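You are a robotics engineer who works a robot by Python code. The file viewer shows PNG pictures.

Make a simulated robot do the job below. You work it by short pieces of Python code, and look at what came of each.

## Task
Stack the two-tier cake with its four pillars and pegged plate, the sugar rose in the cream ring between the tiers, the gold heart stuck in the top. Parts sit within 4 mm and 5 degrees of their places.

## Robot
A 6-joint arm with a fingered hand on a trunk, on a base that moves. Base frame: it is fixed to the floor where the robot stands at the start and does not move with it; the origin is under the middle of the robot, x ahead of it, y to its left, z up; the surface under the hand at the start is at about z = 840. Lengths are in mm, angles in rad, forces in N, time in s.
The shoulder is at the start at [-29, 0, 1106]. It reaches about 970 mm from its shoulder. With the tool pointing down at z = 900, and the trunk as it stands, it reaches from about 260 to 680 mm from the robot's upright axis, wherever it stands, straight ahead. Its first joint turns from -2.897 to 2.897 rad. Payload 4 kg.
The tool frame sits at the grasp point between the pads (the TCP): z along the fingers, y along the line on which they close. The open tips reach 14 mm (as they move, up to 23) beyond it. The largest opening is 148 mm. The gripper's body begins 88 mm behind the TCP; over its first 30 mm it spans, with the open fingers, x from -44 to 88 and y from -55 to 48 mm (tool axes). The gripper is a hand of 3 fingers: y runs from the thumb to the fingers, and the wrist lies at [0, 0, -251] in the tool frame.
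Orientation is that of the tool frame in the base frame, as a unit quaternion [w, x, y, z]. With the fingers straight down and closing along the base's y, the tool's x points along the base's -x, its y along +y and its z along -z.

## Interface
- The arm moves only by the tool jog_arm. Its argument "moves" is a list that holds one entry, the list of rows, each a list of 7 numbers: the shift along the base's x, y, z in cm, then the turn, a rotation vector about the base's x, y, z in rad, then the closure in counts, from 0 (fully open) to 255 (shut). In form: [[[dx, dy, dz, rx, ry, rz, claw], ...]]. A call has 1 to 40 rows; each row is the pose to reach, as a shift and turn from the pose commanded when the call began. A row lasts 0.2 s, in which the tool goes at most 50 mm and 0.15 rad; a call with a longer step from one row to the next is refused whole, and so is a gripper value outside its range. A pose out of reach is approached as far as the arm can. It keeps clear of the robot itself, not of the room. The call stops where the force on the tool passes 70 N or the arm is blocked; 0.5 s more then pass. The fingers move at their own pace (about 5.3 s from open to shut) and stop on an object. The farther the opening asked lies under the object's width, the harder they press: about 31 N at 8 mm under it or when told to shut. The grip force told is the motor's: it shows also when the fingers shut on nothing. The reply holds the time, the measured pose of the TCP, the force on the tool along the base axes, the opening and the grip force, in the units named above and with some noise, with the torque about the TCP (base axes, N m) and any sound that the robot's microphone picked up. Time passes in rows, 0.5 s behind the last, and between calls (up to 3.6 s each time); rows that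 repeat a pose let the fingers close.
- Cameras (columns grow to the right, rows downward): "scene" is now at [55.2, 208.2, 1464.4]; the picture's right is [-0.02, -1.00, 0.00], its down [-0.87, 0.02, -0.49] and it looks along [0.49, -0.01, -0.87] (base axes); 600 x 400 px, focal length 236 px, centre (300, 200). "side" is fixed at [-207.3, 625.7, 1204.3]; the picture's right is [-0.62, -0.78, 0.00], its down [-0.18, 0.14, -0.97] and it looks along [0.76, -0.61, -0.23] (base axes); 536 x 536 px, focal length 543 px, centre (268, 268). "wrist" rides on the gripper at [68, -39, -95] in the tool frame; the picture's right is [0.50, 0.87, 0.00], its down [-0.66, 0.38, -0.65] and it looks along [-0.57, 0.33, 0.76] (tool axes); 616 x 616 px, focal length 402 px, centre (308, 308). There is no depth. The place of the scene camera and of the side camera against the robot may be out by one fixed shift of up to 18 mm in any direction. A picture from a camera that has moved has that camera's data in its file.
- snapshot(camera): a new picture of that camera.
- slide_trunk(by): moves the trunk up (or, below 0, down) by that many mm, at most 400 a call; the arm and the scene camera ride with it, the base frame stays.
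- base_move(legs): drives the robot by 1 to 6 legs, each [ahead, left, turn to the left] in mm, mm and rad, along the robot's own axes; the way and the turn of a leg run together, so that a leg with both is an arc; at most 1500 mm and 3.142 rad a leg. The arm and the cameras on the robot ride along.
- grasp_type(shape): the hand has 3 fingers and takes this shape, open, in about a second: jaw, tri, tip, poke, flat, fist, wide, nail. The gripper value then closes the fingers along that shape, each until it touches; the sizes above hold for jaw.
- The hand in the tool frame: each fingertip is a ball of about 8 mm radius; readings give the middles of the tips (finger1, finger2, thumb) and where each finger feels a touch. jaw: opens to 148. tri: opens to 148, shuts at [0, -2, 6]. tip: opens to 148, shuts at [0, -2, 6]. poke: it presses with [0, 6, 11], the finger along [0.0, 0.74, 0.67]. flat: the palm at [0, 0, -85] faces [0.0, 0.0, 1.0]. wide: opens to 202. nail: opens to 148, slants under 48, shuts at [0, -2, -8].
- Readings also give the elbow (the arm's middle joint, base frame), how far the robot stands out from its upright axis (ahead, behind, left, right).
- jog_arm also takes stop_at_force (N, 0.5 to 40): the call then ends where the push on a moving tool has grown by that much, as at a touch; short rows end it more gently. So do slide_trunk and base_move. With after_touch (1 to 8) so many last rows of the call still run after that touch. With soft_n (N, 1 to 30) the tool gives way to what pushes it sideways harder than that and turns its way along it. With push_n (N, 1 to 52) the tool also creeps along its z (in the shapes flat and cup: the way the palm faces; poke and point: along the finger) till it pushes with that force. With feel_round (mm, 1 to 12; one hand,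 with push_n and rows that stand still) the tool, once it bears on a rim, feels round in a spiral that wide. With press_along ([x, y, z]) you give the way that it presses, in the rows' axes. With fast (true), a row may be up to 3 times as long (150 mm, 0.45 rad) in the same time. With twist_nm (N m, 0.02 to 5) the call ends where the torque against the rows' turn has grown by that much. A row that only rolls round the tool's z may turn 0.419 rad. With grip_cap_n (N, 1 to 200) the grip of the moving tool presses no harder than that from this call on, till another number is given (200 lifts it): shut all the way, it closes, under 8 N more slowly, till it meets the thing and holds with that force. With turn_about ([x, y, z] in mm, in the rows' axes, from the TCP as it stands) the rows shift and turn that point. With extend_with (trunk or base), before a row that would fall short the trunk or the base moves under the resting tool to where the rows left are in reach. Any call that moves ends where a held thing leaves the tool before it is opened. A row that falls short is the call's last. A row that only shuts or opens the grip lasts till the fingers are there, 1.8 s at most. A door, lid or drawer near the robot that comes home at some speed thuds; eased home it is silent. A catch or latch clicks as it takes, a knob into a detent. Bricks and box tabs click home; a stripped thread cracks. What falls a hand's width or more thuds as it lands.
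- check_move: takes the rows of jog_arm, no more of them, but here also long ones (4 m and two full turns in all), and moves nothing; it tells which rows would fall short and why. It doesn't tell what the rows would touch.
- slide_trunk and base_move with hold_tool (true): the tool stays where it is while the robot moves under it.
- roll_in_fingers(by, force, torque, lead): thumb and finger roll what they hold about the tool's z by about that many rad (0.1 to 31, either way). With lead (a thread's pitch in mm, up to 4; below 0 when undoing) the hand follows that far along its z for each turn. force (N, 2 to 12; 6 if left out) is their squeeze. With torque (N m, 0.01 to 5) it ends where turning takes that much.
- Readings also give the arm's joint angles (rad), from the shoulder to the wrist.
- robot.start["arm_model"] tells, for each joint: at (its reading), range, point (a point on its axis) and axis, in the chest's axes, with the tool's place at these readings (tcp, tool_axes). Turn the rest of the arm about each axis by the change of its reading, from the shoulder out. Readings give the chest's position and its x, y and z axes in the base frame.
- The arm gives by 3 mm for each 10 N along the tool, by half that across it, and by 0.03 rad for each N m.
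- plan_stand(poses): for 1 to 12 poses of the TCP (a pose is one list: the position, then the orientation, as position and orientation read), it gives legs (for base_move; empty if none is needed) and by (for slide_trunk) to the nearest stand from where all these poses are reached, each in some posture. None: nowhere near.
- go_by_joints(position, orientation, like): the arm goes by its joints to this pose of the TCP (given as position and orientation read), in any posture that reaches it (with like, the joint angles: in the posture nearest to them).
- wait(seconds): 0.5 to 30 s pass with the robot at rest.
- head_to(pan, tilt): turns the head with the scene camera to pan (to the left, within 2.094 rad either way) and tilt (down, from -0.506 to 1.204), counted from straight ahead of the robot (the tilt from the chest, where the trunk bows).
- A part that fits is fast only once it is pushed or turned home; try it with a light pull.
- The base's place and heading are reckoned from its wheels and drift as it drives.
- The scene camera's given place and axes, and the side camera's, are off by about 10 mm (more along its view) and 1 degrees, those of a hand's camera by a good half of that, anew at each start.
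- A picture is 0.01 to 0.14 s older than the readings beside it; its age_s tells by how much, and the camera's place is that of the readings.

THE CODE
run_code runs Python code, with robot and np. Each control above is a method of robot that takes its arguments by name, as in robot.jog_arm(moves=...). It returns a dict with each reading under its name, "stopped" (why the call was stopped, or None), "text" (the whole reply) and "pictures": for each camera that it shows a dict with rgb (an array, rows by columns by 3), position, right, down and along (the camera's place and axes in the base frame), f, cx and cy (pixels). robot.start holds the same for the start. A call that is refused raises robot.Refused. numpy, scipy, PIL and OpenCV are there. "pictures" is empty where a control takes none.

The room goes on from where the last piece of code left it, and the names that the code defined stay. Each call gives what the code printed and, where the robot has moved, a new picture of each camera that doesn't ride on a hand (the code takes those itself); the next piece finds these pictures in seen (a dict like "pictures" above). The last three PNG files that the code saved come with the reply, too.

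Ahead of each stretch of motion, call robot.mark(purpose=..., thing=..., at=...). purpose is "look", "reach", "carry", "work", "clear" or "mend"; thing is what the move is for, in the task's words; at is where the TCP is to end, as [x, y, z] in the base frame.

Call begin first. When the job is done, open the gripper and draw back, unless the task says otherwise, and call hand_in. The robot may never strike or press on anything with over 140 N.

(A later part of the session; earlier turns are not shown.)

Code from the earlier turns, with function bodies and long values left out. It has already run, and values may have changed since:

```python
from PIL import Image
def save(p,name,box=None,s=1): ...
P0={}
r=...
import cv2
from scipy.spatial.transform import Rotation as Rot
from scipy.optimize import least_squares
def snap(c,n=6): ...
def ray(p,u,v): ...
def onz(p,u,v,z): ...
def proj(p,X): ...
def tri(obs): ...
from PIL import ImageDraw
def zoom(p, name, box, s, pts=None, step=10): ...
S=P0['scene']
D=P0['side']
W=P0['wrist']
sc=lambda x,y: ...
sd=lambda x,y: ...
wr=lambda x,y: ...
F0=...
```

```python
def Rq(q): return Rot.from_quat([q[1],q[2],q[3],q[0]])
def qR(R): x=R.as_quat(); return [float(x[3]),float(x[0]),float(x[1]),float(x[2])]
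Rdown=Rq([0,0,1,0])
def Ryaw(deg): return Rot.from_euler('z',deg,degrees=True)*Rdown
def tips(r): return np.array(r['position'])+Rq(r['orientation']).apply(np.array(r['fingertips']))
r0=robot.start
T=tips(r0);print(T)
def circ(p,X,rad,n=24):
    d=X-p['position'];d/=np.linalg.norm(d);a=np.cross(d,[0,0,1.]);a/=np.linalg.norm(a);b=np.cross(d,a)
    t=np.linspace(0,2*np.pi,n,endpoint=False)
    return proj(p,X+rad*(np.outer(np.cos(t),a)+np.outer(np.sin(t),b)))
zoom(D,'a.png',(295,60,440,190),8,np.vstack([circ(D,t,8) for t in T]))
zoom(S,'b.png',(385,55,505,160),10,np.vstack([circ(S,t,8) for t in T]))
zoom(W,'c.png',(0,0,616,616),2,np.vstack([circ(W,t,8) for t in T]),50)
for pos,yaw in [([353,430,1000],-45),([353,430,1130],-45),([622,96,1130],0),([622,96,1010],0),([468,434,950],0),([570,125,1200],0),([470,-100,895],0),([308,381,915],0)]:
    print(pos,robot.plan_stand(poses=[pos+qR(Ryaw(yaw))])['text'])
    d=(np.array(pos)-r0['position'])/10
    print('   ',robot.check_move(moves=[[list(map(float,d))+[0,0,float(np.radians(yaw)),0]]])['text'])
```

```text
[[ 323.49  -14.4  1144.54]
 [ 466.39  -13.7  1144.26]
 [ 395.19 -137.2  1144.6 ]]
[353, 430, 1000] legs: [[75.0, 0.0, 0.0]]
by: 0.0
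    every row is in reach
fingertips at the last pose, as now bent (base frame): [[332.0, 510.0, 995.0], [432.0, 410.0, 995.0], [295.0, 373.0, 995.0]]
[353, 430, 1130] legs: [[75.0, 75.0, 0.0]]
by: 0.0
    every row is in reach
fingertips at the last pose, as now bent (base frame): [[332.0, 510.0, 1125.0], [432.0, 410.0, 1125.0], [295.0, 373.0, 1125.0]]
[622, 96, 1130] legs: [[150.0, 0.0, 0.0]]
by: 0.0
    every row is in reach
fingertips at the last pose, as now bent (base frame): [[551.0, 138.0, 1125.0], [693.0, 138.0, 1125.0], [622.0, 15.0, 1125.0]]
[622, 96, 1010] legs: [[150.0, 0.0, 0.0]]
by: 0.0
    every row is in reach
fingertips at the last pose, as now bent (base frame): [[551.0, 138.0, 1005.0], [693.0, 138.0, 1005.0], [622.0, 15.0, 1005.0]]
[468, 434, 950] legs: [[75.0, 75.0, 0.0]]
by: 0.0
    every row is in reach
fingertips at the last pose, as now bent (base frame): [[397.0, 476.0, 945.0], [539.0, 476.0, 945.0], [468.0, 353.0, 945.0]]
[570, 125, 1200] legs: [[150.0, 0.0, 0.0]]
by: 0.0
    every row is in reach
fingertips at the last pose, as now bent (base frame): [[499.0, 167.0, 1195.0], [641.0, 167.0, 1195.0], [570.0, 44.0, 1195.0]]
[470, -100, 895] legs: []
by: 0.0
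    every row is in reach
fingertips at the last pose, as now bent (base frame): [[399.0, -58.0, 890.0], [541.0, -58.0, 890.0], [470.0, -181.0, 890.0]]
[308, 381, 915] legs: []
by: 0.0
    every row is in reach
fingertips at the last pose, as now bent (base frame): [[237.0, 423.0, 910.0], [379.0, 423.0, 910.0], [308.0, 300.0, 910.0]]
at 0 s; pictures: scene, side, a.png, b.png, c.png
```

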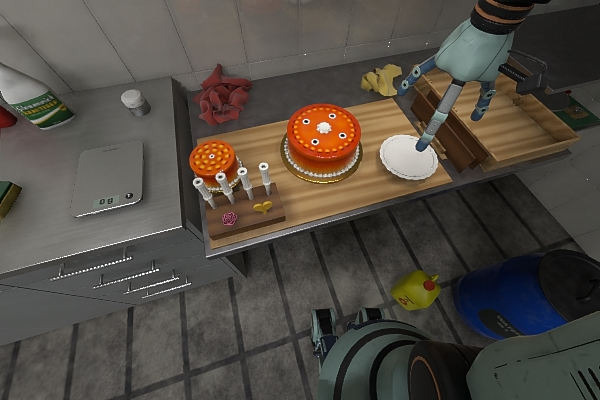

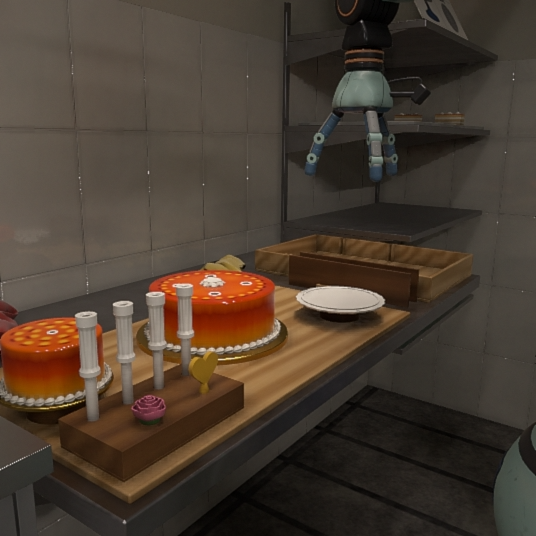

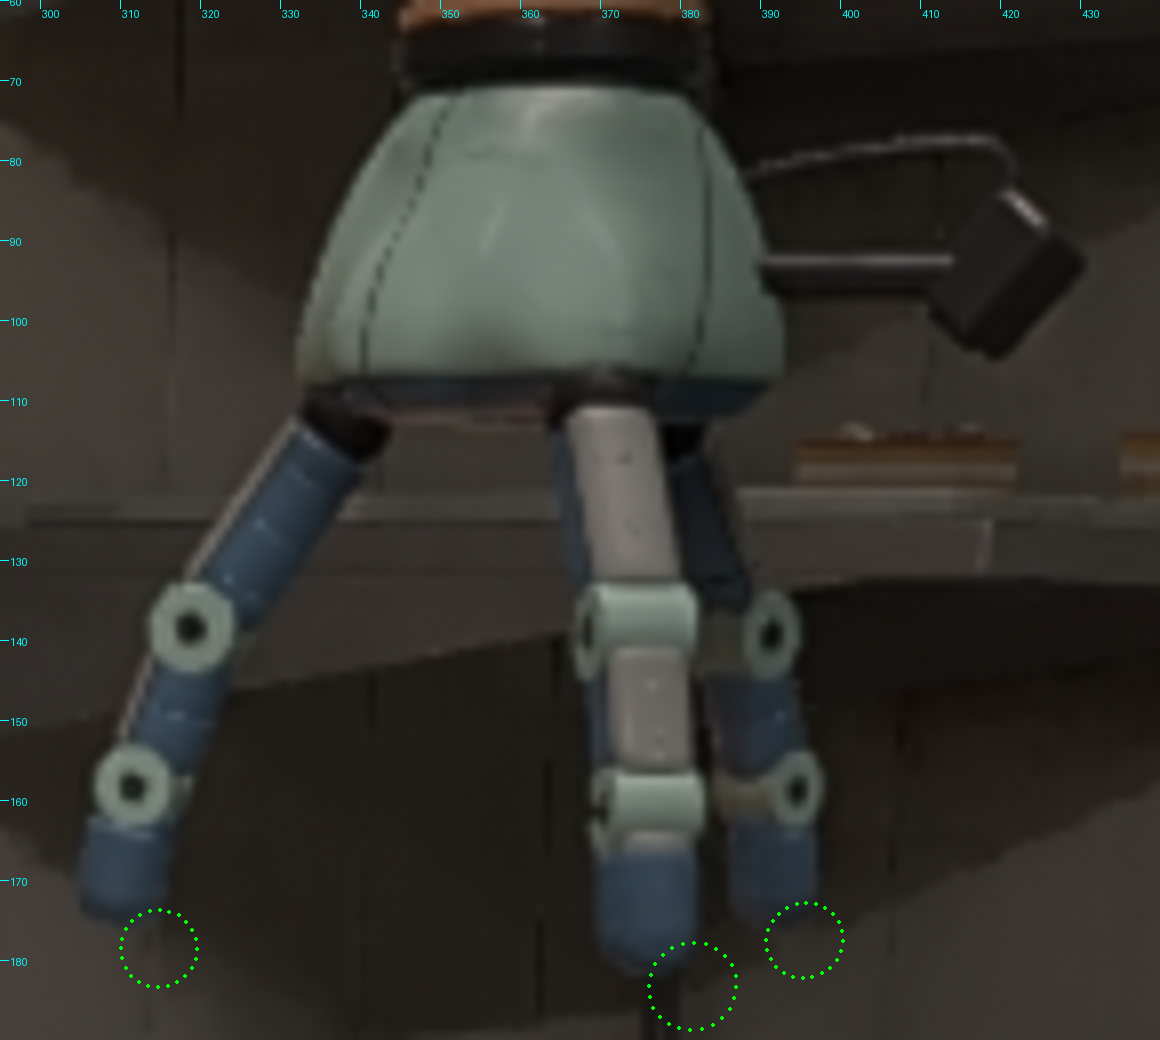

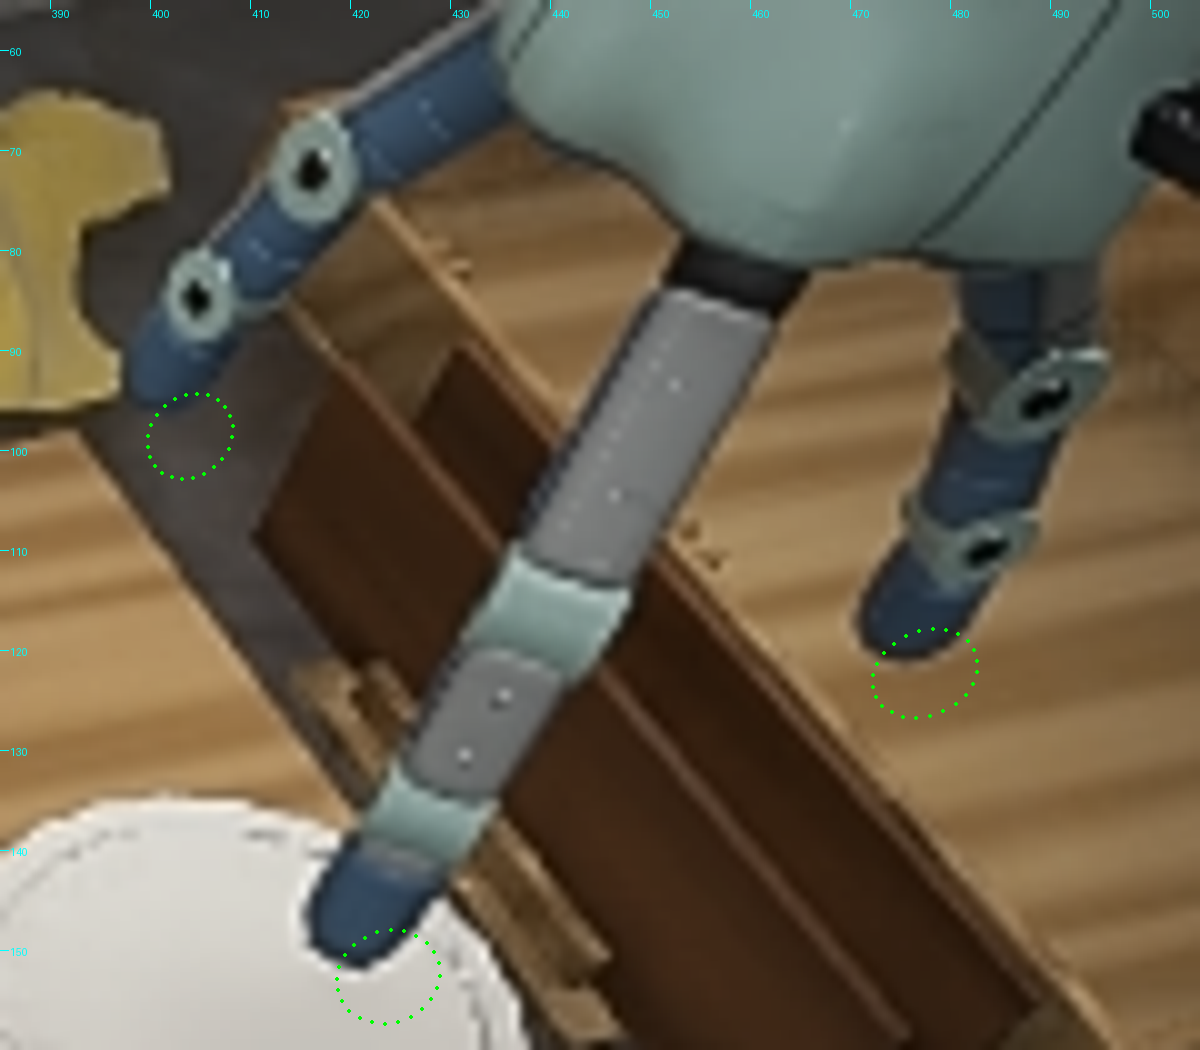

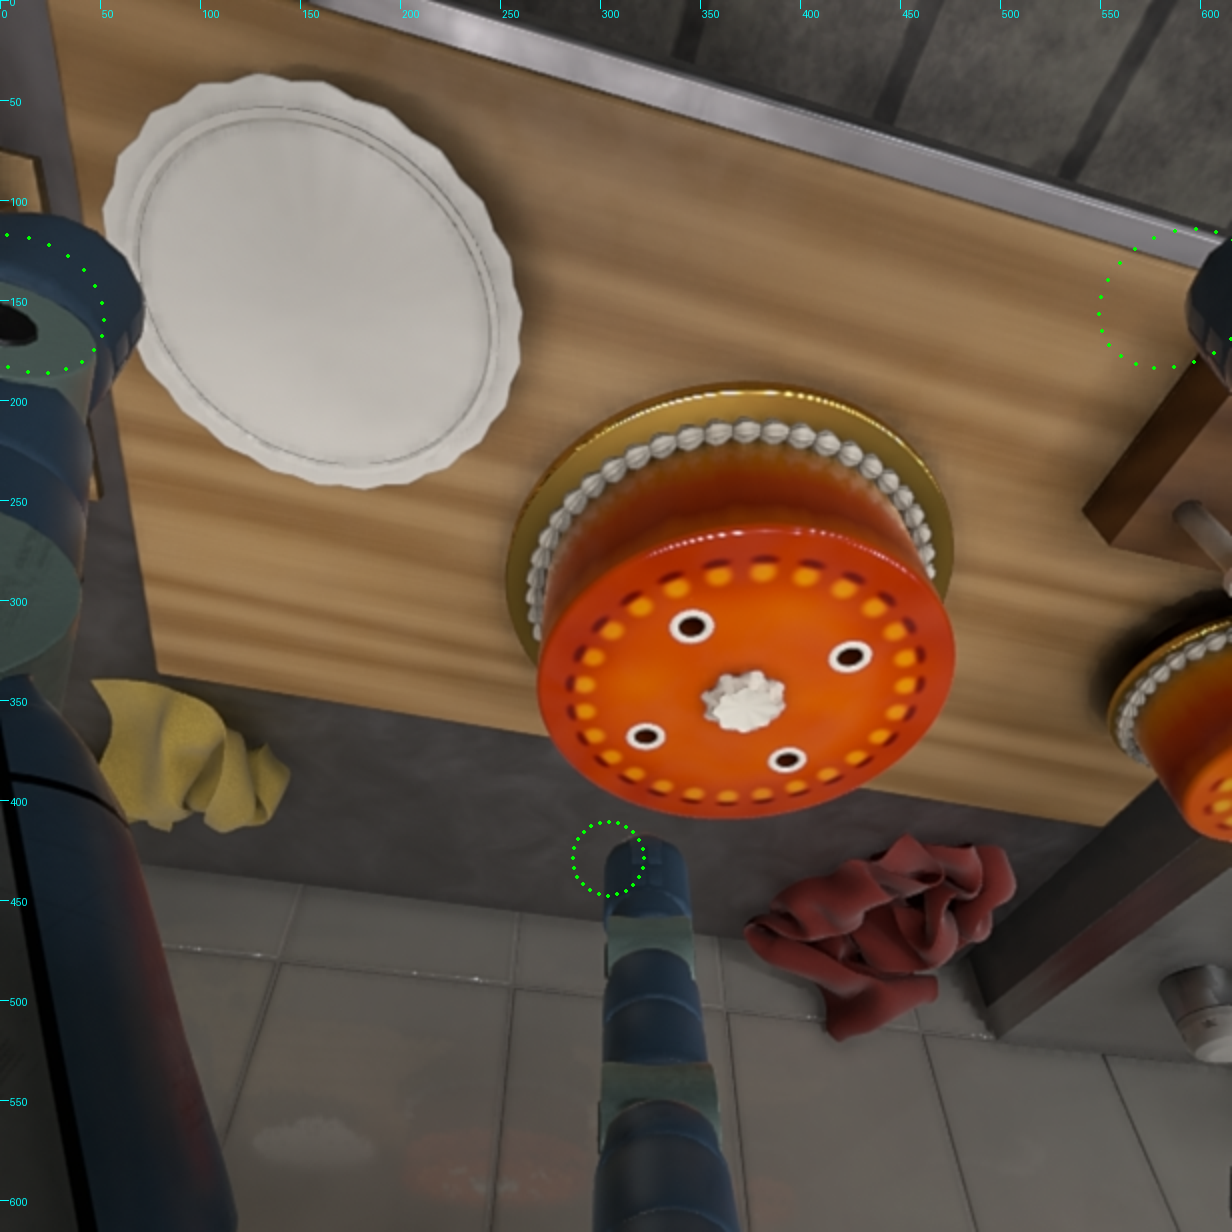

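```python
from scipy.spatial.transform import Slerp
class St: pass
st=St(); st.p=np.array([395.,-55,1150.3]); st.R=Rdown; st.c=0; st.r=robot.start
def brief(r):
    R=Rq(r['orientation']); e=(R*Rdown.inv()).as_rotvec(degrees=True)
    ex={k:v for k,v in r.items() if k not in ['stopped','text','clock','position','orientation','wrist_force','wrist_torque','width','gripper_force','shape','fingertips','joint angles','elbow','trunk travel left (down, up)','robot x, y, heading','stands out','chest position','chest axes','head pan, tilt','pictures']}
    print('t',r['clock'],'pos',r['position'],'rot',e,'F',r['wrist_force'],'T',r['wrist_torque'],'w',r['width'],'gf',r['gripper_force'],'stop',r['stopped'],'\n   tips',r['fingertips'],'chest',r['chest position'],r['robot x, y, heading'],ex)
def path(pts,blend=25):
    pts=[np.array(p,float) for p in pts]; out=[pts[0]]
    for i in range(1,len(pts)-1):
        a,b,c=pts[i-1],pts[i],pts[i+1]
        la,lc=np.linalg.norm(b-a),np.linalg.norm(c-b)
        A=b+(a-b)/la*min(blend,la/2);C=b+(c-b)/lc*min(blend,lc/2)
        for t in np.linspace(0,1,12): out.append((1-t)**2*A+2*t*(1-t)*b+t*t*C)
    out.append(pts[-1]); out=np.array(out)
    s=np.r_[0,np.cumsum(np.linalg.norm(np.diff(out,axis=0),axis=1))]
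    return out,s
def mkrows(pts,R=None,c=None,v=150,n=None,hold=0,blend=25,rspan=(0,1),cfrom=0,ease=True):
    if np.ndim(pts)==1: pts=[pts]
    R=st.R if R is None else R; c=st.c if c is None else c
    P,s=path([st.p]+list(pts),blend); L=s[-1]
    rv=(R*st.R.inv()).as_rotvec(); ang=np.linalg.norm(rv)
    k=1.5 if ease else 1
    if n is None: n=int(max(2 if ease else 1,np.ceil(L/v/0.2),np.ceil(L*k/48),np.ceil(ang*k/(rspan[1]-rspan[0])/0.14)))
    rows=[]
    for i in range(1,n+1):
        t=i/n; u=t*t*(3-2*t) if ease else t
        p=np.array([np.interp(u*L,s,P[:,j]) for j in range(3)]) if L>1e-6 else P[-1]
        w=np.clip((u-rspan[0])/(rspan[1]-rspan[0]),0,1)
        rows.append([float(x) for x in np.r_[(p-st.p)/10,rv*w]]+[float(c if u>=cfrom else st.c)])
    rows+= [rows[-1]]*hold
    return rows,P[-1],R,c
def go(pts,R=None,c=None,v=150,n=None,hold=0,blend=25,rspan=(0,1),cfrom=0,ease=True,**kw):
    rows,p,R,c=mkrows(pts,R,c,v,n,hold,blend,rspan,cfrom,ease)
    r=robot.jog_arm(moves=[rows],**kw)
    st.r=r; st.c=c
    if r['stopped'] or 'push_n' in kw or 'soft_n' in kw:
        st.p=np.array(r['position'],float); st.R=Rq(r['orientation']) if ('soft_n' in kw or (R*st.R.inv()).magnitude()>1e-3) else R
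    else: st.p=p; st.R=R
    brief(r); return r
V={0:dict(P0,r=robot.start)}
def look(n=6):
    k=max(V)+1; V[k]={c:snap(c,n) for c in ['scene','side','wrist']}; V[k]['r']=st.r; print('view',k); return V[k]
cl=lambda w,full=148: float(np.clip(round(255*(1-w/full)),0,255))
robot.mark(purpose='reach',thing='pillar',at=[392,275,1060])
r=go([393,150,1110],c=cl(44),n=9)
print(r['text'])
v=look()
zoom(v['wrist'],'c.png',(0,0,616,616),2,np.vstack([circ(v['wrist'],t,8) for t in tips(r)]),50)
```

```text
t 2.3 pos [393.2, 149.4, 1112.2] rot [-0.11  0.11  0.  ] F [0.0, -0.4, -0.1] T [-0.01, -0.01, -0.02] w 37.5 gf 0.0 stop None 
   tips [[14.1, 8.1, 1.3], [-13.7, 7.4, 2.2], [0.0, -21.1, 2.7]] chest [-57.6, 0.4, 1110.2] [-0.3, 0.5, 0.002] {"joints allow a turn about the tool's z of": [4.189, -1.745]}
clock: 2.3
position: [393.2, 149.4, 1112.2]
orientation: [-0.001, 0.0, 1.0, -0.001]
wrist_force: [0.0, -0.4, -0.1]
wrist_torque: [-0.01, -0.01, -0.02]
width: 37.5
gripper_force: 0.0
shape: jaw
fingertips: [[14.1, 8.1, 1.3], [-13.7, 7.4, 2.2], [0.0, -21.1, 2.7]]
joint angles: [-0.38, 0.073, 0.0, 1.765, -0.061, 1.166, -1.169]
elbow: [85.3, 24.8, 1465.5]
joints allow a turn about the tool's z of: [4.189, -1.745]
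trunk travel left (down, up): [-257.0, 59.0]
robot x, y, heading: [-0.3, 0.5, 0.002]
stands out: [453.0, 289.0, 336.0, 260.0]
chest position: [-57.6, 0.4, 1110.2]
chest axes: [[0.9889, 0.0, -0.1486], [0.0, 1.0, 0.0], [0.1486, 0.0, 0.9889]]
head pan, tilt: [-0.023, 1.063]
view 1
at 2 s; pictures: scene, side, c.png
```

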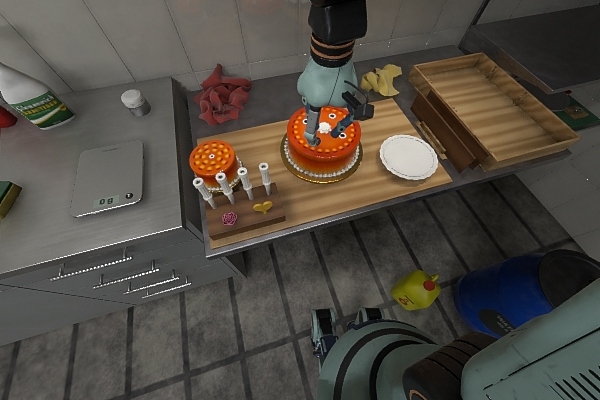

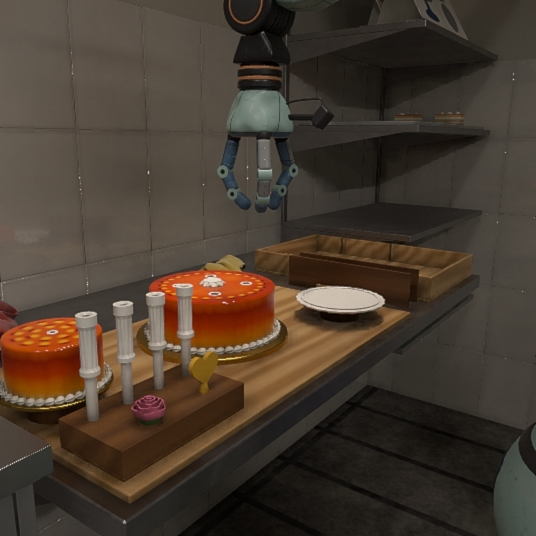

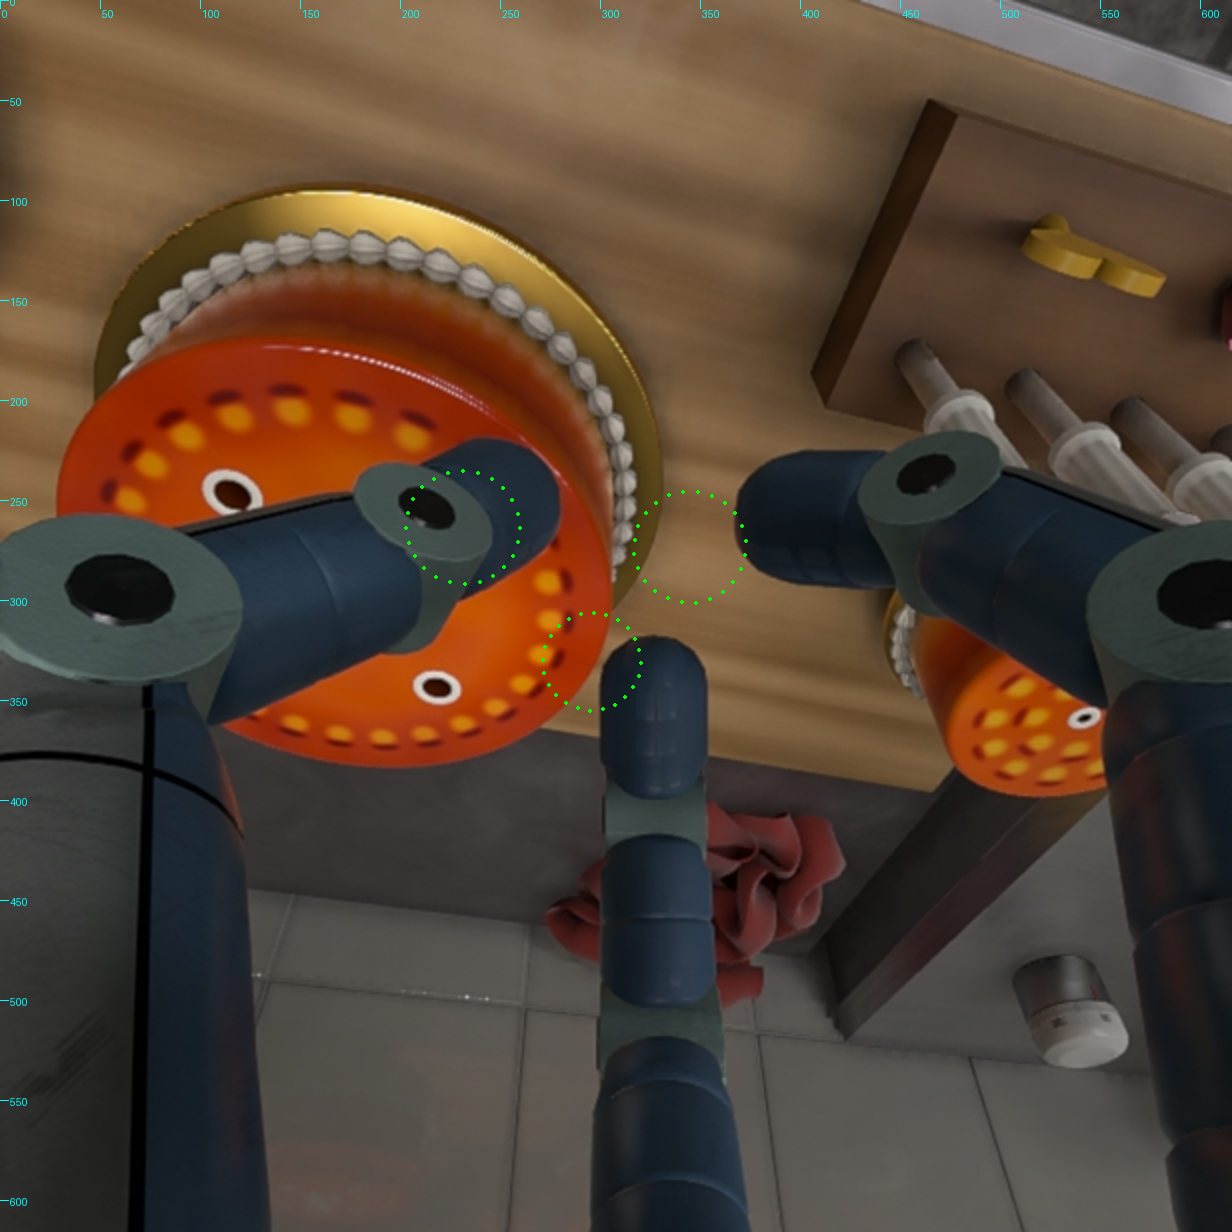

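```python
r=robot.wait(seconds=0.5);st.r=r;brief(r)
del V[1]
v=look()
T=tips(r)
print(v['wrist']['position'],V[0]['wrist']['position'])
zoom(v['side'],'a.png',(200,85,345,220),8,np.vstack([circ(v['side'],t,8) for t in T]))
zoom(v['scene'],'b.png',(275,55,395,165),10,np.vstack([circ(v['scene'],t,8) for t in T]))
zoom(v['wrist'],'c.png',(0,0,616,616),2,np.vstack([circ(v['wrist'],t,8) for t in T]),50)
```

```text
t 2.9 pos [393.1, 149.1, 1112.2] rot [0.   0.11 0.  ] F [0.4, 0.0, 0.6] T [0.04, 0.02, 0.01] w 44.2 gf 0.0 stop None 
   tips [[26.1, 14.2, 6.2], [-25.8, 14.7, 5.7], [0.2, -29.4, 5.4]] chest [-57.6, 0.4, 1110.2] [-0.3, 0.5, 0.002] {'mean force': [0.47, -0.12, -0.25]}
view 1
[ 325.4  114.1 1204.8] [ 327.1  -91.9 1245.3]
at 3 s; pictures: scene, side, a.png, b.png, c.png
```

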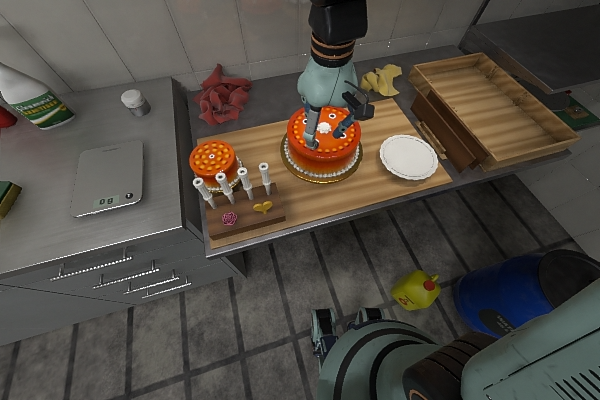

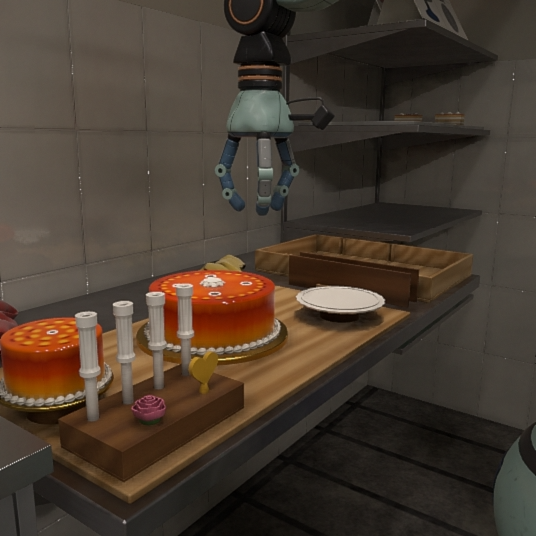

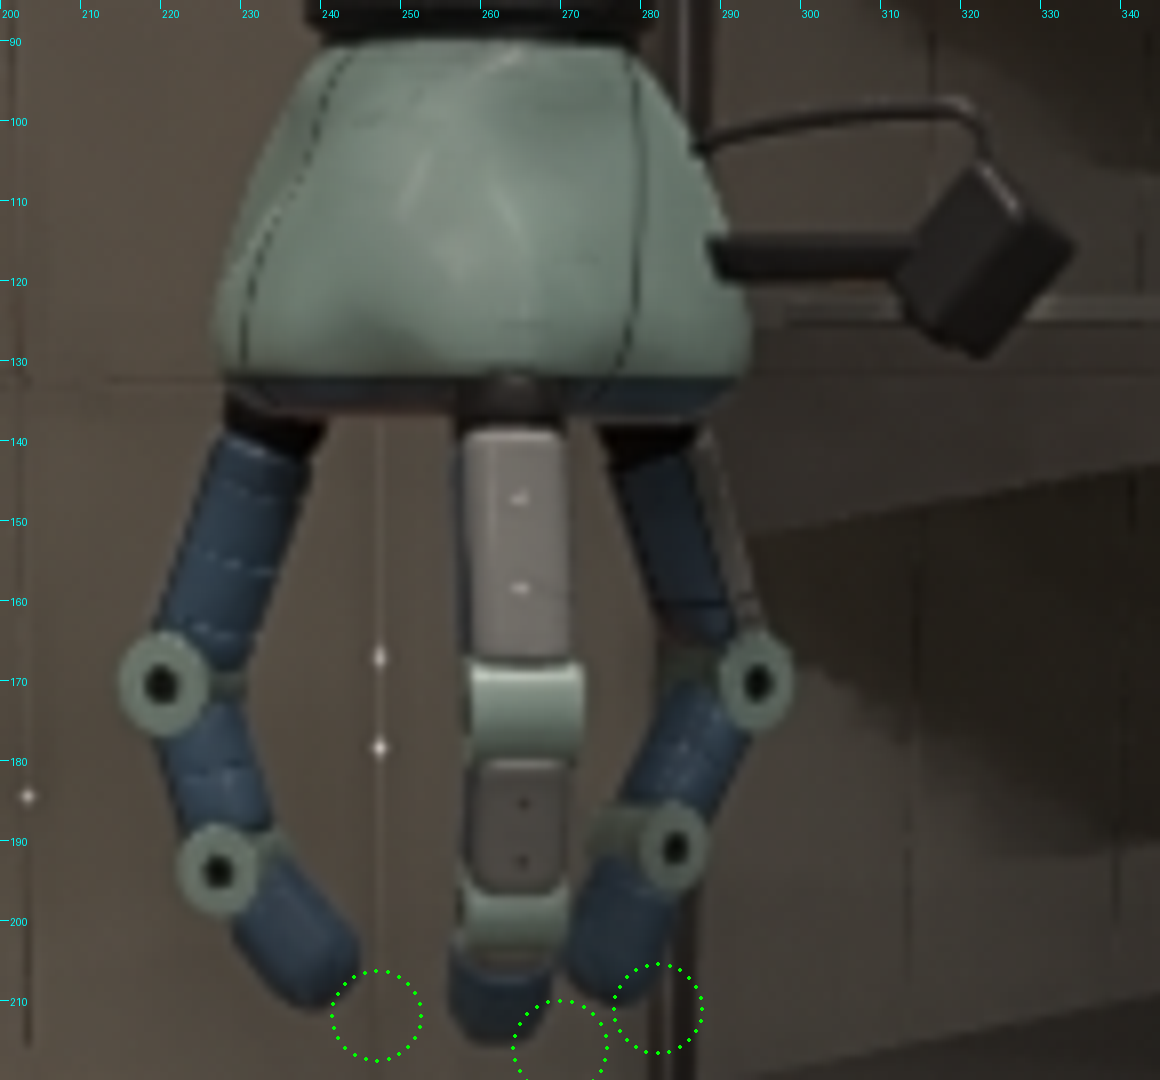

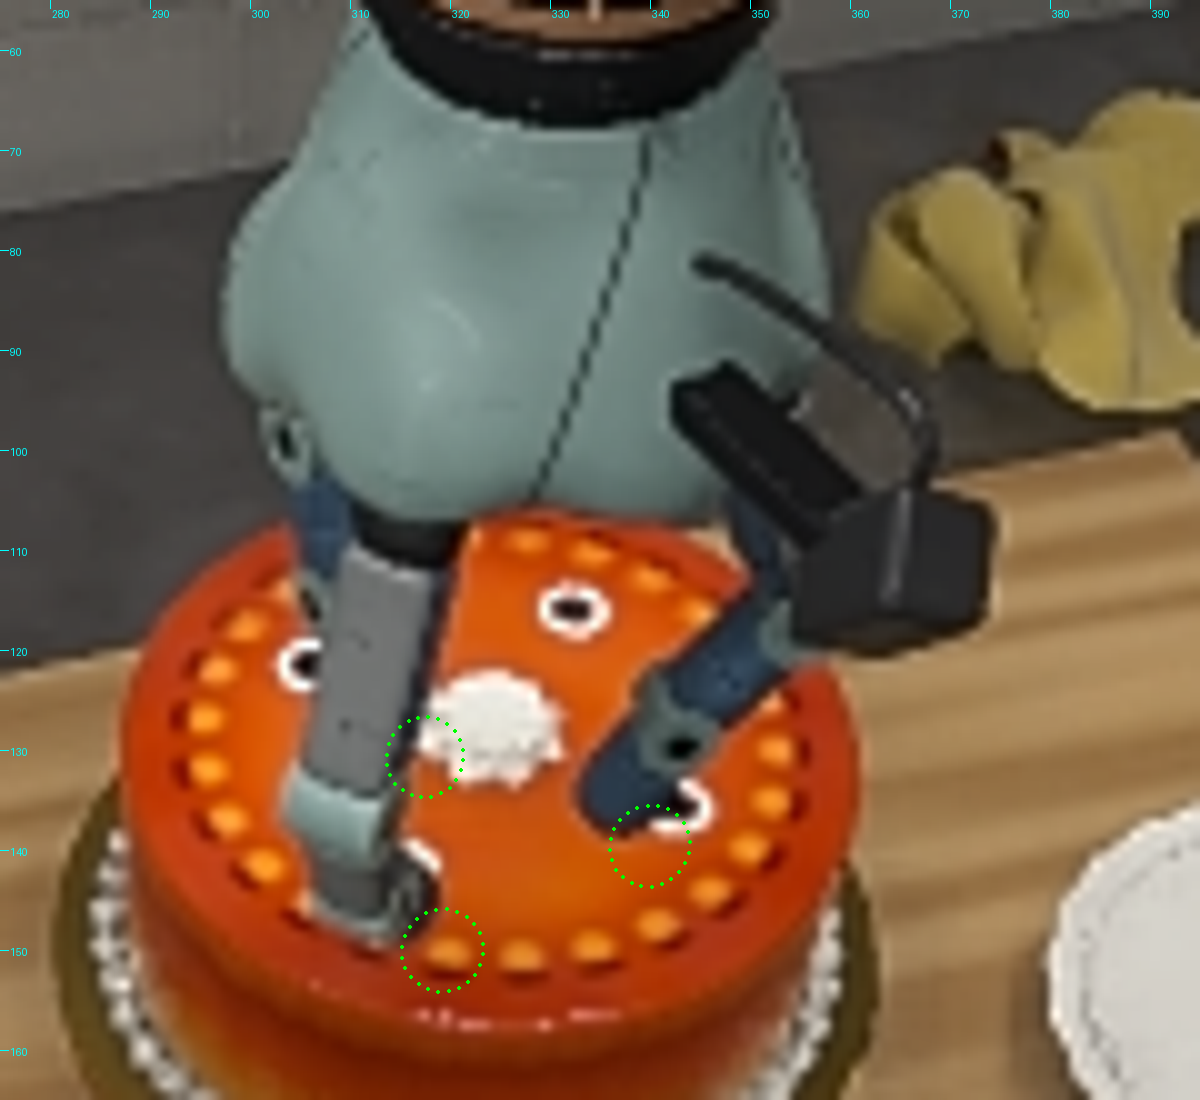

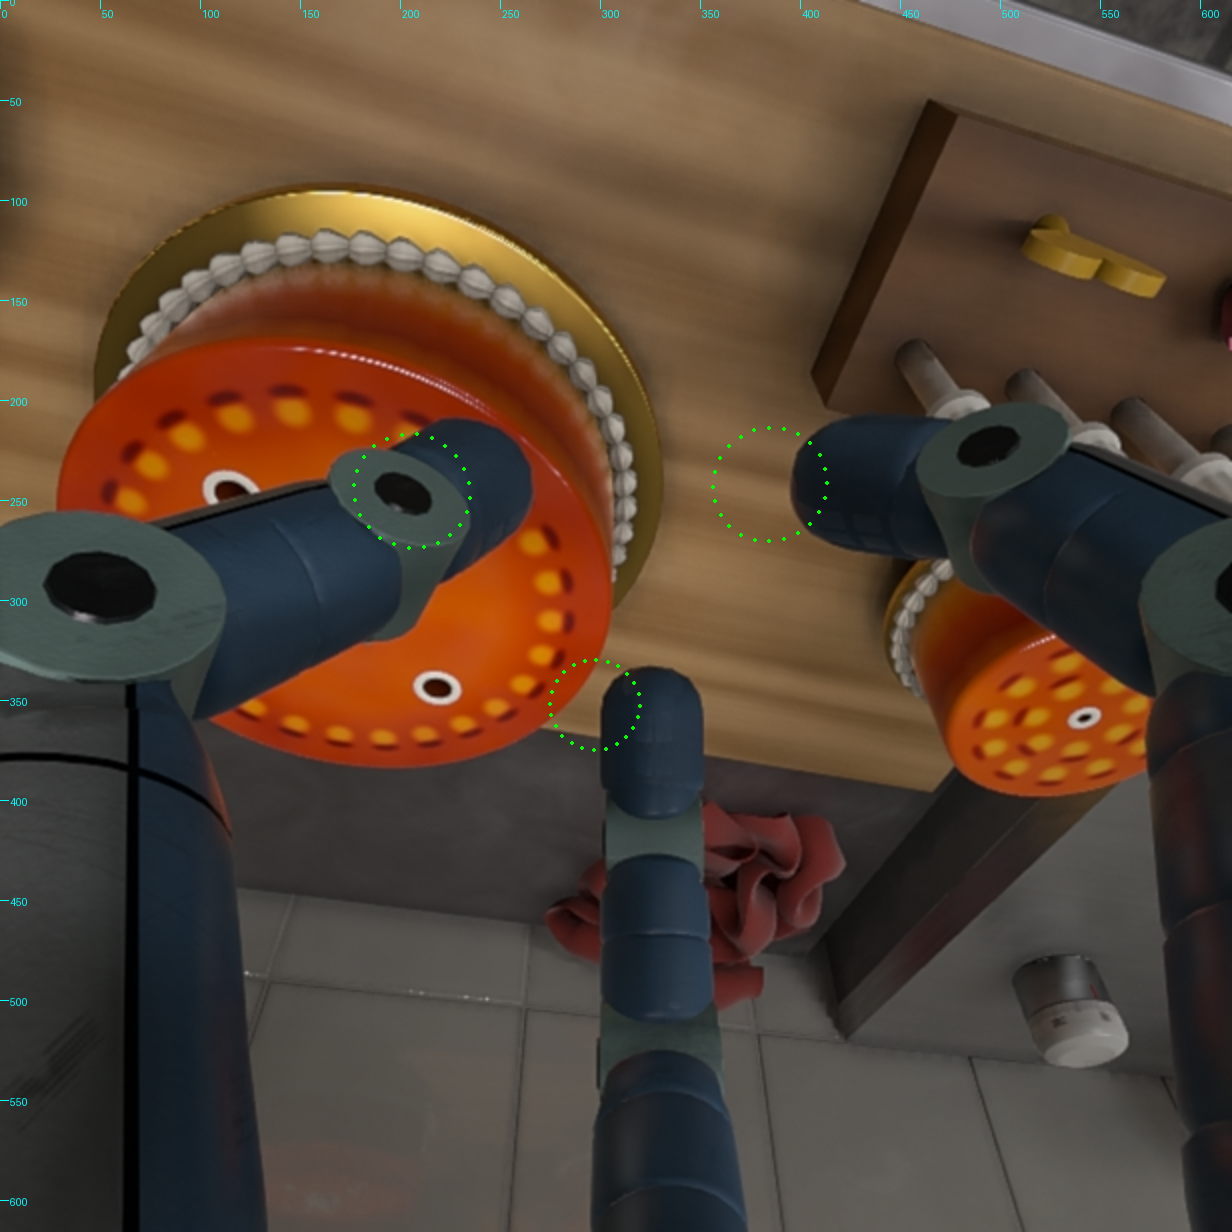

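```python
np.set_printoptions(precision=4)
for k in V:
    w=V[k]['wrist'];r=V[k]['r'];R=Rq(r['orientation'])
    print(k,R.inv().apply(w['position']-r['position']),w['right'],w['down'],w['along'],V[k]['scene']['position'],V[k]['scene']['along'])
    print(r['joint angles'],r['orientation'],r['position'])
am=robot.start['arm_model']
def fk(r):
    q=np.array(r['joint angles'])-am['at']; p=np.array(am['tcp'],float); A=np.array(am['tool_axes']).T
    for j in range(6,-1,-1):
        ax=np.array(am['axis'][j]);
        if np.linalg.norm(ax)<.5: continue
        Q=Rot.from_rotvec(ax/np.linalg.norm(ax)*q[j]);o=np.array(am['point'][j]);p=o+Q.apply(p-o);A=Q.as_matrix()@A
    C=np.array(r['chest axes']).T
    return r['chest position']+C@p,C@A
for k in V: print(fk(V[k]['r']))
print(robot.check_move(moves=[[[0,0,0,0,0,0,st.c]]])['text'])
np.set_printoptions(precision=2)
```

```text
0 [ 68.0899 -37.     -94.864 ] [-0.4999  0.8661 -0.0015] [0.6541 0.3786 0.6549] [ 0.5677  0.3264 -0.7558] [  55.2  208.2 1464.4] [ 0.4869 -0.0107 -0.8734]
[0.143, -0.016, 0.0, 1.751, 0.023, 1.258, -1.719] [-0.001, 0.0, 1.0, 0.0] [395.0, -54.9, 1150.3]
1 [ 67.8851 -35.     -92.4644] [-0.5005  0.8657 -0.0004] [0.6553 0.379  0.6534] [ 0.5658  0.3268 -0.757 ] [  55.2  208.2 1464.4] [ 0.4869 -0.0107 -0.8734]
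[-0.379, 0.073, 0.0, 1.766, -0.059, 1.164, -1.171] [-0.001, 0.0, 1.0, 0.0] [393.1, 149.1, 1112.2]
(array([ 396.4105,  -53.4608, 1151.309 ]), array([[-1.    ,  0.0002,  0.0011],
       [ 0.0002,  1.    ,  0.0005],
       [-0.0011,  0.0005, -1.    ]]))
(array([ 394.3634,  151.8258, 1110.8643]), array([[-1.    ,  0.0012,  0.0002],
       [ 0.0012,  1.    ,  0.0009],
       [-0.0002,  0.0009, -1.    ]]))
every row is in reach
fingertips at the last pose, as now bent (base frame): [[367.0, 166.0, 1105.0], [419.0, 166.0, 1105.0], [393.0, 121.0, 1105.0]]
at 3 s; pictures: scene, side
```

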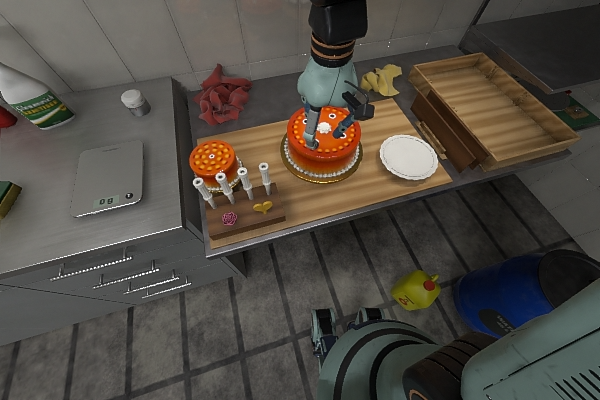

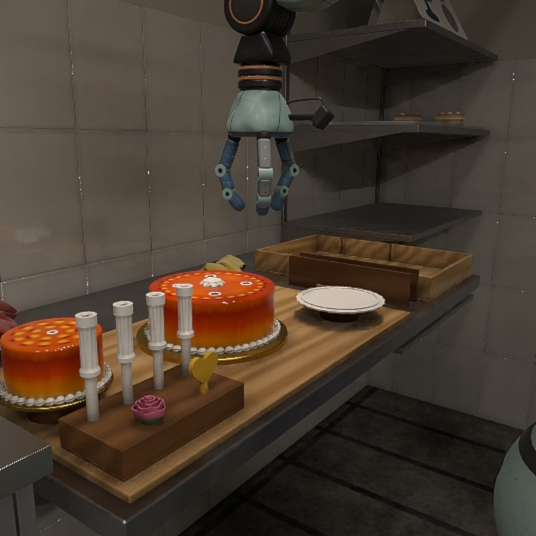

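```python
from scipy import ndimage as ndi
s3=np.sqrt(3)/2
CAMT=np.array([68.,-39.26,-95.])
_w=V[0]['wrist']; _a=np.arcsin(0.6541)
_al=np.array([-s3*np.sin(_a),.5*np.sin(_a),np.cos(_a)]);_ri=np.array([.5,s3,0]);_do=np.cross(_al,_ri)
CAMR=np.stack([_ri,_do,_al],1)
def camM(p): return Rot.from_matrix(np.stack([p['right'],p['down'],p['along']],1)).as_matrix()
def hand(w):
    R=camM(w)@CAMR.T; return w['position']-R@CAMT,Rot.from_matrix(R)
for k in V: h=hand(V[k]['wrist']);print(h[0],(h[1]*Rdown.inv()).as_rotvec(degrees=True))
CORR={c:np.zeros(6) for c in ['scene','side','wrist']}
def corr(p,x):
    if 'M' not in p: p['M']=camM(p)
    M=p['M'];M2=M@Rot.from_rotvec(np.radians(x[3:6])).as_matrix()
    q=dict(p);q['position']=p['position']+M@x[:3];q['right'],q['down'],q['along']=M2.T;q['M']=M2;return q
def cam(k,c): return corr(V[k][c],CORR[c])
OBS=[];HOBS=[]
nm={id(S):'scene',id(D):'side',id(W):'wrist'}
for k,o in F0.items():
    if k in('cream','rose'): continue
    for p,u,v_ in o: OBS.append([0,nm[id(p)],k,u,v_,0.3 if k[0] in 'HP' and k[-1]!='b' else 0.8])
OBS=[o for o in OBS if not(o[1]=='side' and o[2]=='HD')]
PT={k:tri(o)[0] for k,o in F0.items() if k not in('cream','rose')}
print({k:proj(V[1]['wrist'],PT[k]-[0,0,10])*2 for k in PT})
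OBS+=[[1,'wrist','HD',218.5,344,.4],[1,'wrist','HB',116.2,246.5,.4],[1,'wrist','HS',542.2,358.7,.4],[1,'wrist','blk1',478.5,57,.8],[1,'wrist','blk1b',465.5,49.7,.8]]
ft=lambda k,i:np.array(V[k]['r']['fingertips'][i])
HOBS+=[[0,'side',ft(0,1),310.3,170.2,.6],[0,'side',ft(0,0),375.9,176.2,.6],[0,'side',ft(0,2),391.6,170.5,.6],
[0,'scene',ft(0,1),401.5,91.5,.6],[0,'scene',ft(0,0),420.8,146.8,.6],[0,'scene',ft(0,2),476.2,116.2,.6],
[0,'wrist',ft(0,1),323,436,2.],
[1,'side',ft(1,1),200+312/8,85+962/8,.6],[1,'side',ft(1,0),200+499/8,85+998/8,.6],[1,'side',ft(1,2),200+612/8,85+958/8,.6],
[1,'scene',ft(1,2),337.2,134,.6],
[1,'wrist',ft(1,1),326,357,2.],[1,'wrist',ft(1,0),427,242,2.],[1,'wrist',ft(1,2),235,240,2.]]
PLANES={'big':lambda n:n in('HA','HB','HC','HD') or n.startswith('dot'),'small':lambda n:n=='HS' or n.startswith('sdot'),'ptop':lambda n:n in('P1','P2','P3','P4')}
DH={}
def BA(verbose=True):
    names=sorted({o[2] for o in OBS}); cs=list(CORR); idx={n:i for i,n in enumerate(names)}
    x0=np.r_[np.concatenate([CORR[c] for c in cs]),np.concatenate([PT[n] for n in names])]
    G={}
    for o in OBS: G.setdefault((o[0],o[1]),[]).append(o)
    G={k:(np.array([idx[o[2]] for o in g]),np.array([o[3:5] for o in g]),np.array([o[5] for o in g])[:,None]) for k,g in G.items()}
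    HX=[]
    for k,c,t,u,v_,sg in HOBS:
        h=hand(V[k]['wrist']);HX.append(h[0]+h[1].apply(t))
    pl=[[idx[n] for n in names if f(n)] for f in PLANES.values()]
    def res(x,show=False):
        C={c:x[6*i:6*i+6] for i,c in enumerate(cs)};X=x[18:].reshape(-1,3);out=[];cc={}
        def gc(k,c):
            if (k,c) not in cc: cc[k,c]=corr(V[k][c],C[c])
            return cc[k,c]
        for (k,c),(ii,uv,sg) in G.items():
            e=proj(gc(k,c),X[ii])-uv;out.append((e/sg).ravel())
            if show: print(k,c,len(ii),'rms %.2f'%np.sqrt((e**2).mean()),'mean',e.mean(0),[(names[i],ee) for i,ee,s_ in zip(ii,e,sg) if np.abs(ee).max()>3*s_][:5])
        for (k,c,t,u,v_,sg),Xh in zip(HOBS,HX):
            e=proj(gc(k,c),Xh)-[u,v_];out.append(e/sg)
            if show: print('  hand',k,c,e,end=';')
        for c in cs: out.append(C[c]/(np.array([6,6,6,.7,.7,.7]) if c=='wrist' else np.array([14,14,18,1,1,1])))
        for ii in pl:
            if len(ii)>1: out.append((X[ii,2]-X[ii,2].mean())/0.2)
        return np.concatenate(out)
    s=least_squares(res,x0,loss='soft_l1',f_scale=2)
    for i,c in enumerate(cs): CORR[c]=s.x[6*i:6*i+6]
    for n in names: PT[n]=s.x[18+3*idx[n]:21+3*idx[n]]
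    if verbose:
        res(s.x,True);sd_=np.sqrt(np.diag(np.linalg.pinv(s.jac.T@s.jac)));print()
        for i,c in enumerate(cs): print(c,CORR[c],sd_[6*i:6*i+6])
        for n in names:
            if 'dot' not in n: print(n,PT[n],sd_[18+3*idx[n]:21+3*idx[n]])
BA()
def rect(p,C,half,res=0.25):
    g=np.arange(-half,half+1e-6,res);YY,XX=np.meshgrid(-g,-g)  # up=+x, left=+y
    X=np.stack([C[0]+XX,C[1]+YY,np.full_like(XX,C[2])],-1);uv=proj(p,X)-0.5
    return cv2.remap(p['rgb'],uv[...,0].astype('f4'),uv[...,1].astype('f4'),cv2.INTER_CUBIC),X
CC=np.mean([PT[n] for n in('HA','HB','HC','HD')],0);print(CC)
Image.fromarray(np.hstack([rect(cam(k,c),CC,120,.5)[0] for k,c in[(0,'scene'),(0,'wrist'),(1,'wrist')]])).save('a.png')
Image.fromarray(np.hstack([rect(cam(k,c),PT['HS'],80,1/3)[0] for k,c in[(0,'scene'),(0,'side'),(1,'wrist')]])).save('b.png')
```

```text
[ 395.26  -52.72 1150.38] [-0.04 -0.09 -0.01]
[ 393.32  153.33 1109.73] [-0.04  0.04  0.03]
{'HA': array([459.16, 550.42]), 'HB': array([237.41, 505.36]), 'HC': array([246.  , 661.64]), 'HD': array([435.84, 694.17]), 'P1': array([1406.04,  652.73]), 'P2': array([1282.17,  622.96]), 'P3': array([1145.16,  592.75]), 'P4': array([1000.47,  560.41]), 'HS': array([1064.31,  737.75]), 'P1b': array([1204.36,  463.55]), 'P2b': array([1107.67,  438.24]), 'P3b': array([1007.76,  410.63]), 'P4b': array([899.1 , 383.31]), 'heartnotch': array([1070.25,  310.04]), 'heartb': array([1021.48,  265.7 ]), 'blk1': array([934.37, 158.42]), 'blk1b': array([904.88, 142.7 ])}
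0 scene 17 rms 0.17 mean [-0.04 -0.03] []
0 side 16 rms 0.15 mean [-0.02  0.01] []
0 wrist 4 rms 0.10 mean [ 0.02 -0.03] []
1 wrist 5 rms 0.17 mean [-0.05  0.  ] []
  hand 0 side [0.33 0.66];  hand 0 side [0.09 0.01];  hand 0 side [-0.11  0.4 ];  hand 0 scene [0.88 0.32];  hand 0 scene [ 0.51 -0.34];  hand 0 scene [-0.11  0.11];  hand 0 wrist [-0.5   0.48];  hand 1 side [ 1.03 -0.39];  hand 1 side [-0.09 -0.7 ];  hand 1 side [-1.3  -0.34];  hand 1 scene [-1.21 -0.02];  hand 1 wrist [ 0.15 -3.34];  hand 1 wrist [-3.27 -1.84];  hand 1 wrist [4.92 3.7 ];
scene [ 3.22  6.02  4.34 -0.72  0.24 -0.35] [3.07 2.44 1.75 0.27 0.28 0.12]
side [12.49  5.99 -4.8  -0.51 -0.34 -0.69] [2.57 2.74 2.98 0.19 0.18 0.16]
wrist [-7.37  0.56  7.04  0.2   0.37  0.07] [0.82 0.68 0.84 0.22 0.28 0.14]
HA [518.68 150.17 944.03] [1.3  1.12 0.97]
HB [541.55  68.71 943.92] [1.26 1.09 0.95]
HC [623.26  91.93 943.99] [1.63 1.24 1.01]
HD [599.81 172.94 943.98] [1.56 1.15 1.  ]
HS [460.56 430.75 955.42] [1.38 1.43 1.24]
P1 [ 344.69  426.09 1008.9 ] [1.45 1.37 1.02]
P1b [342.65 427.29 884.51] [2.92 1.77 2.25]
P2 [ 357.73  378.01 1008.92] [1.43 1.25 1.01]
P2b [356.3  379.14 885.15] [2.89 1.77 2.21]
P3 [ 371.51  329.76 1008.87] [1.43 1.16 1.  ]
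P3b [369.21 331.27 885.54] [2.93 1.82 2.2 ]
P4 [ 385.34  281.21 1008.88] [1.43 1.09 0.99]
P4b [383.51 282.86 885.5 ] [3.   1.91 2.22]
blk1 [315.92 235.41 883.85] [1.28 1.03 1.5 ]
blk1b [315.51 236.7  850.27] [1.42 1.1  1.63]
heartb [324.92 290.75 884.56] [2.69 1.85 2.18]
heartnotch [326.1  291.33 929.06] [2.57 1.77 1.94]
[570.82 120.94 943.98]
at 3 s; pictures: a.png, b.png
```

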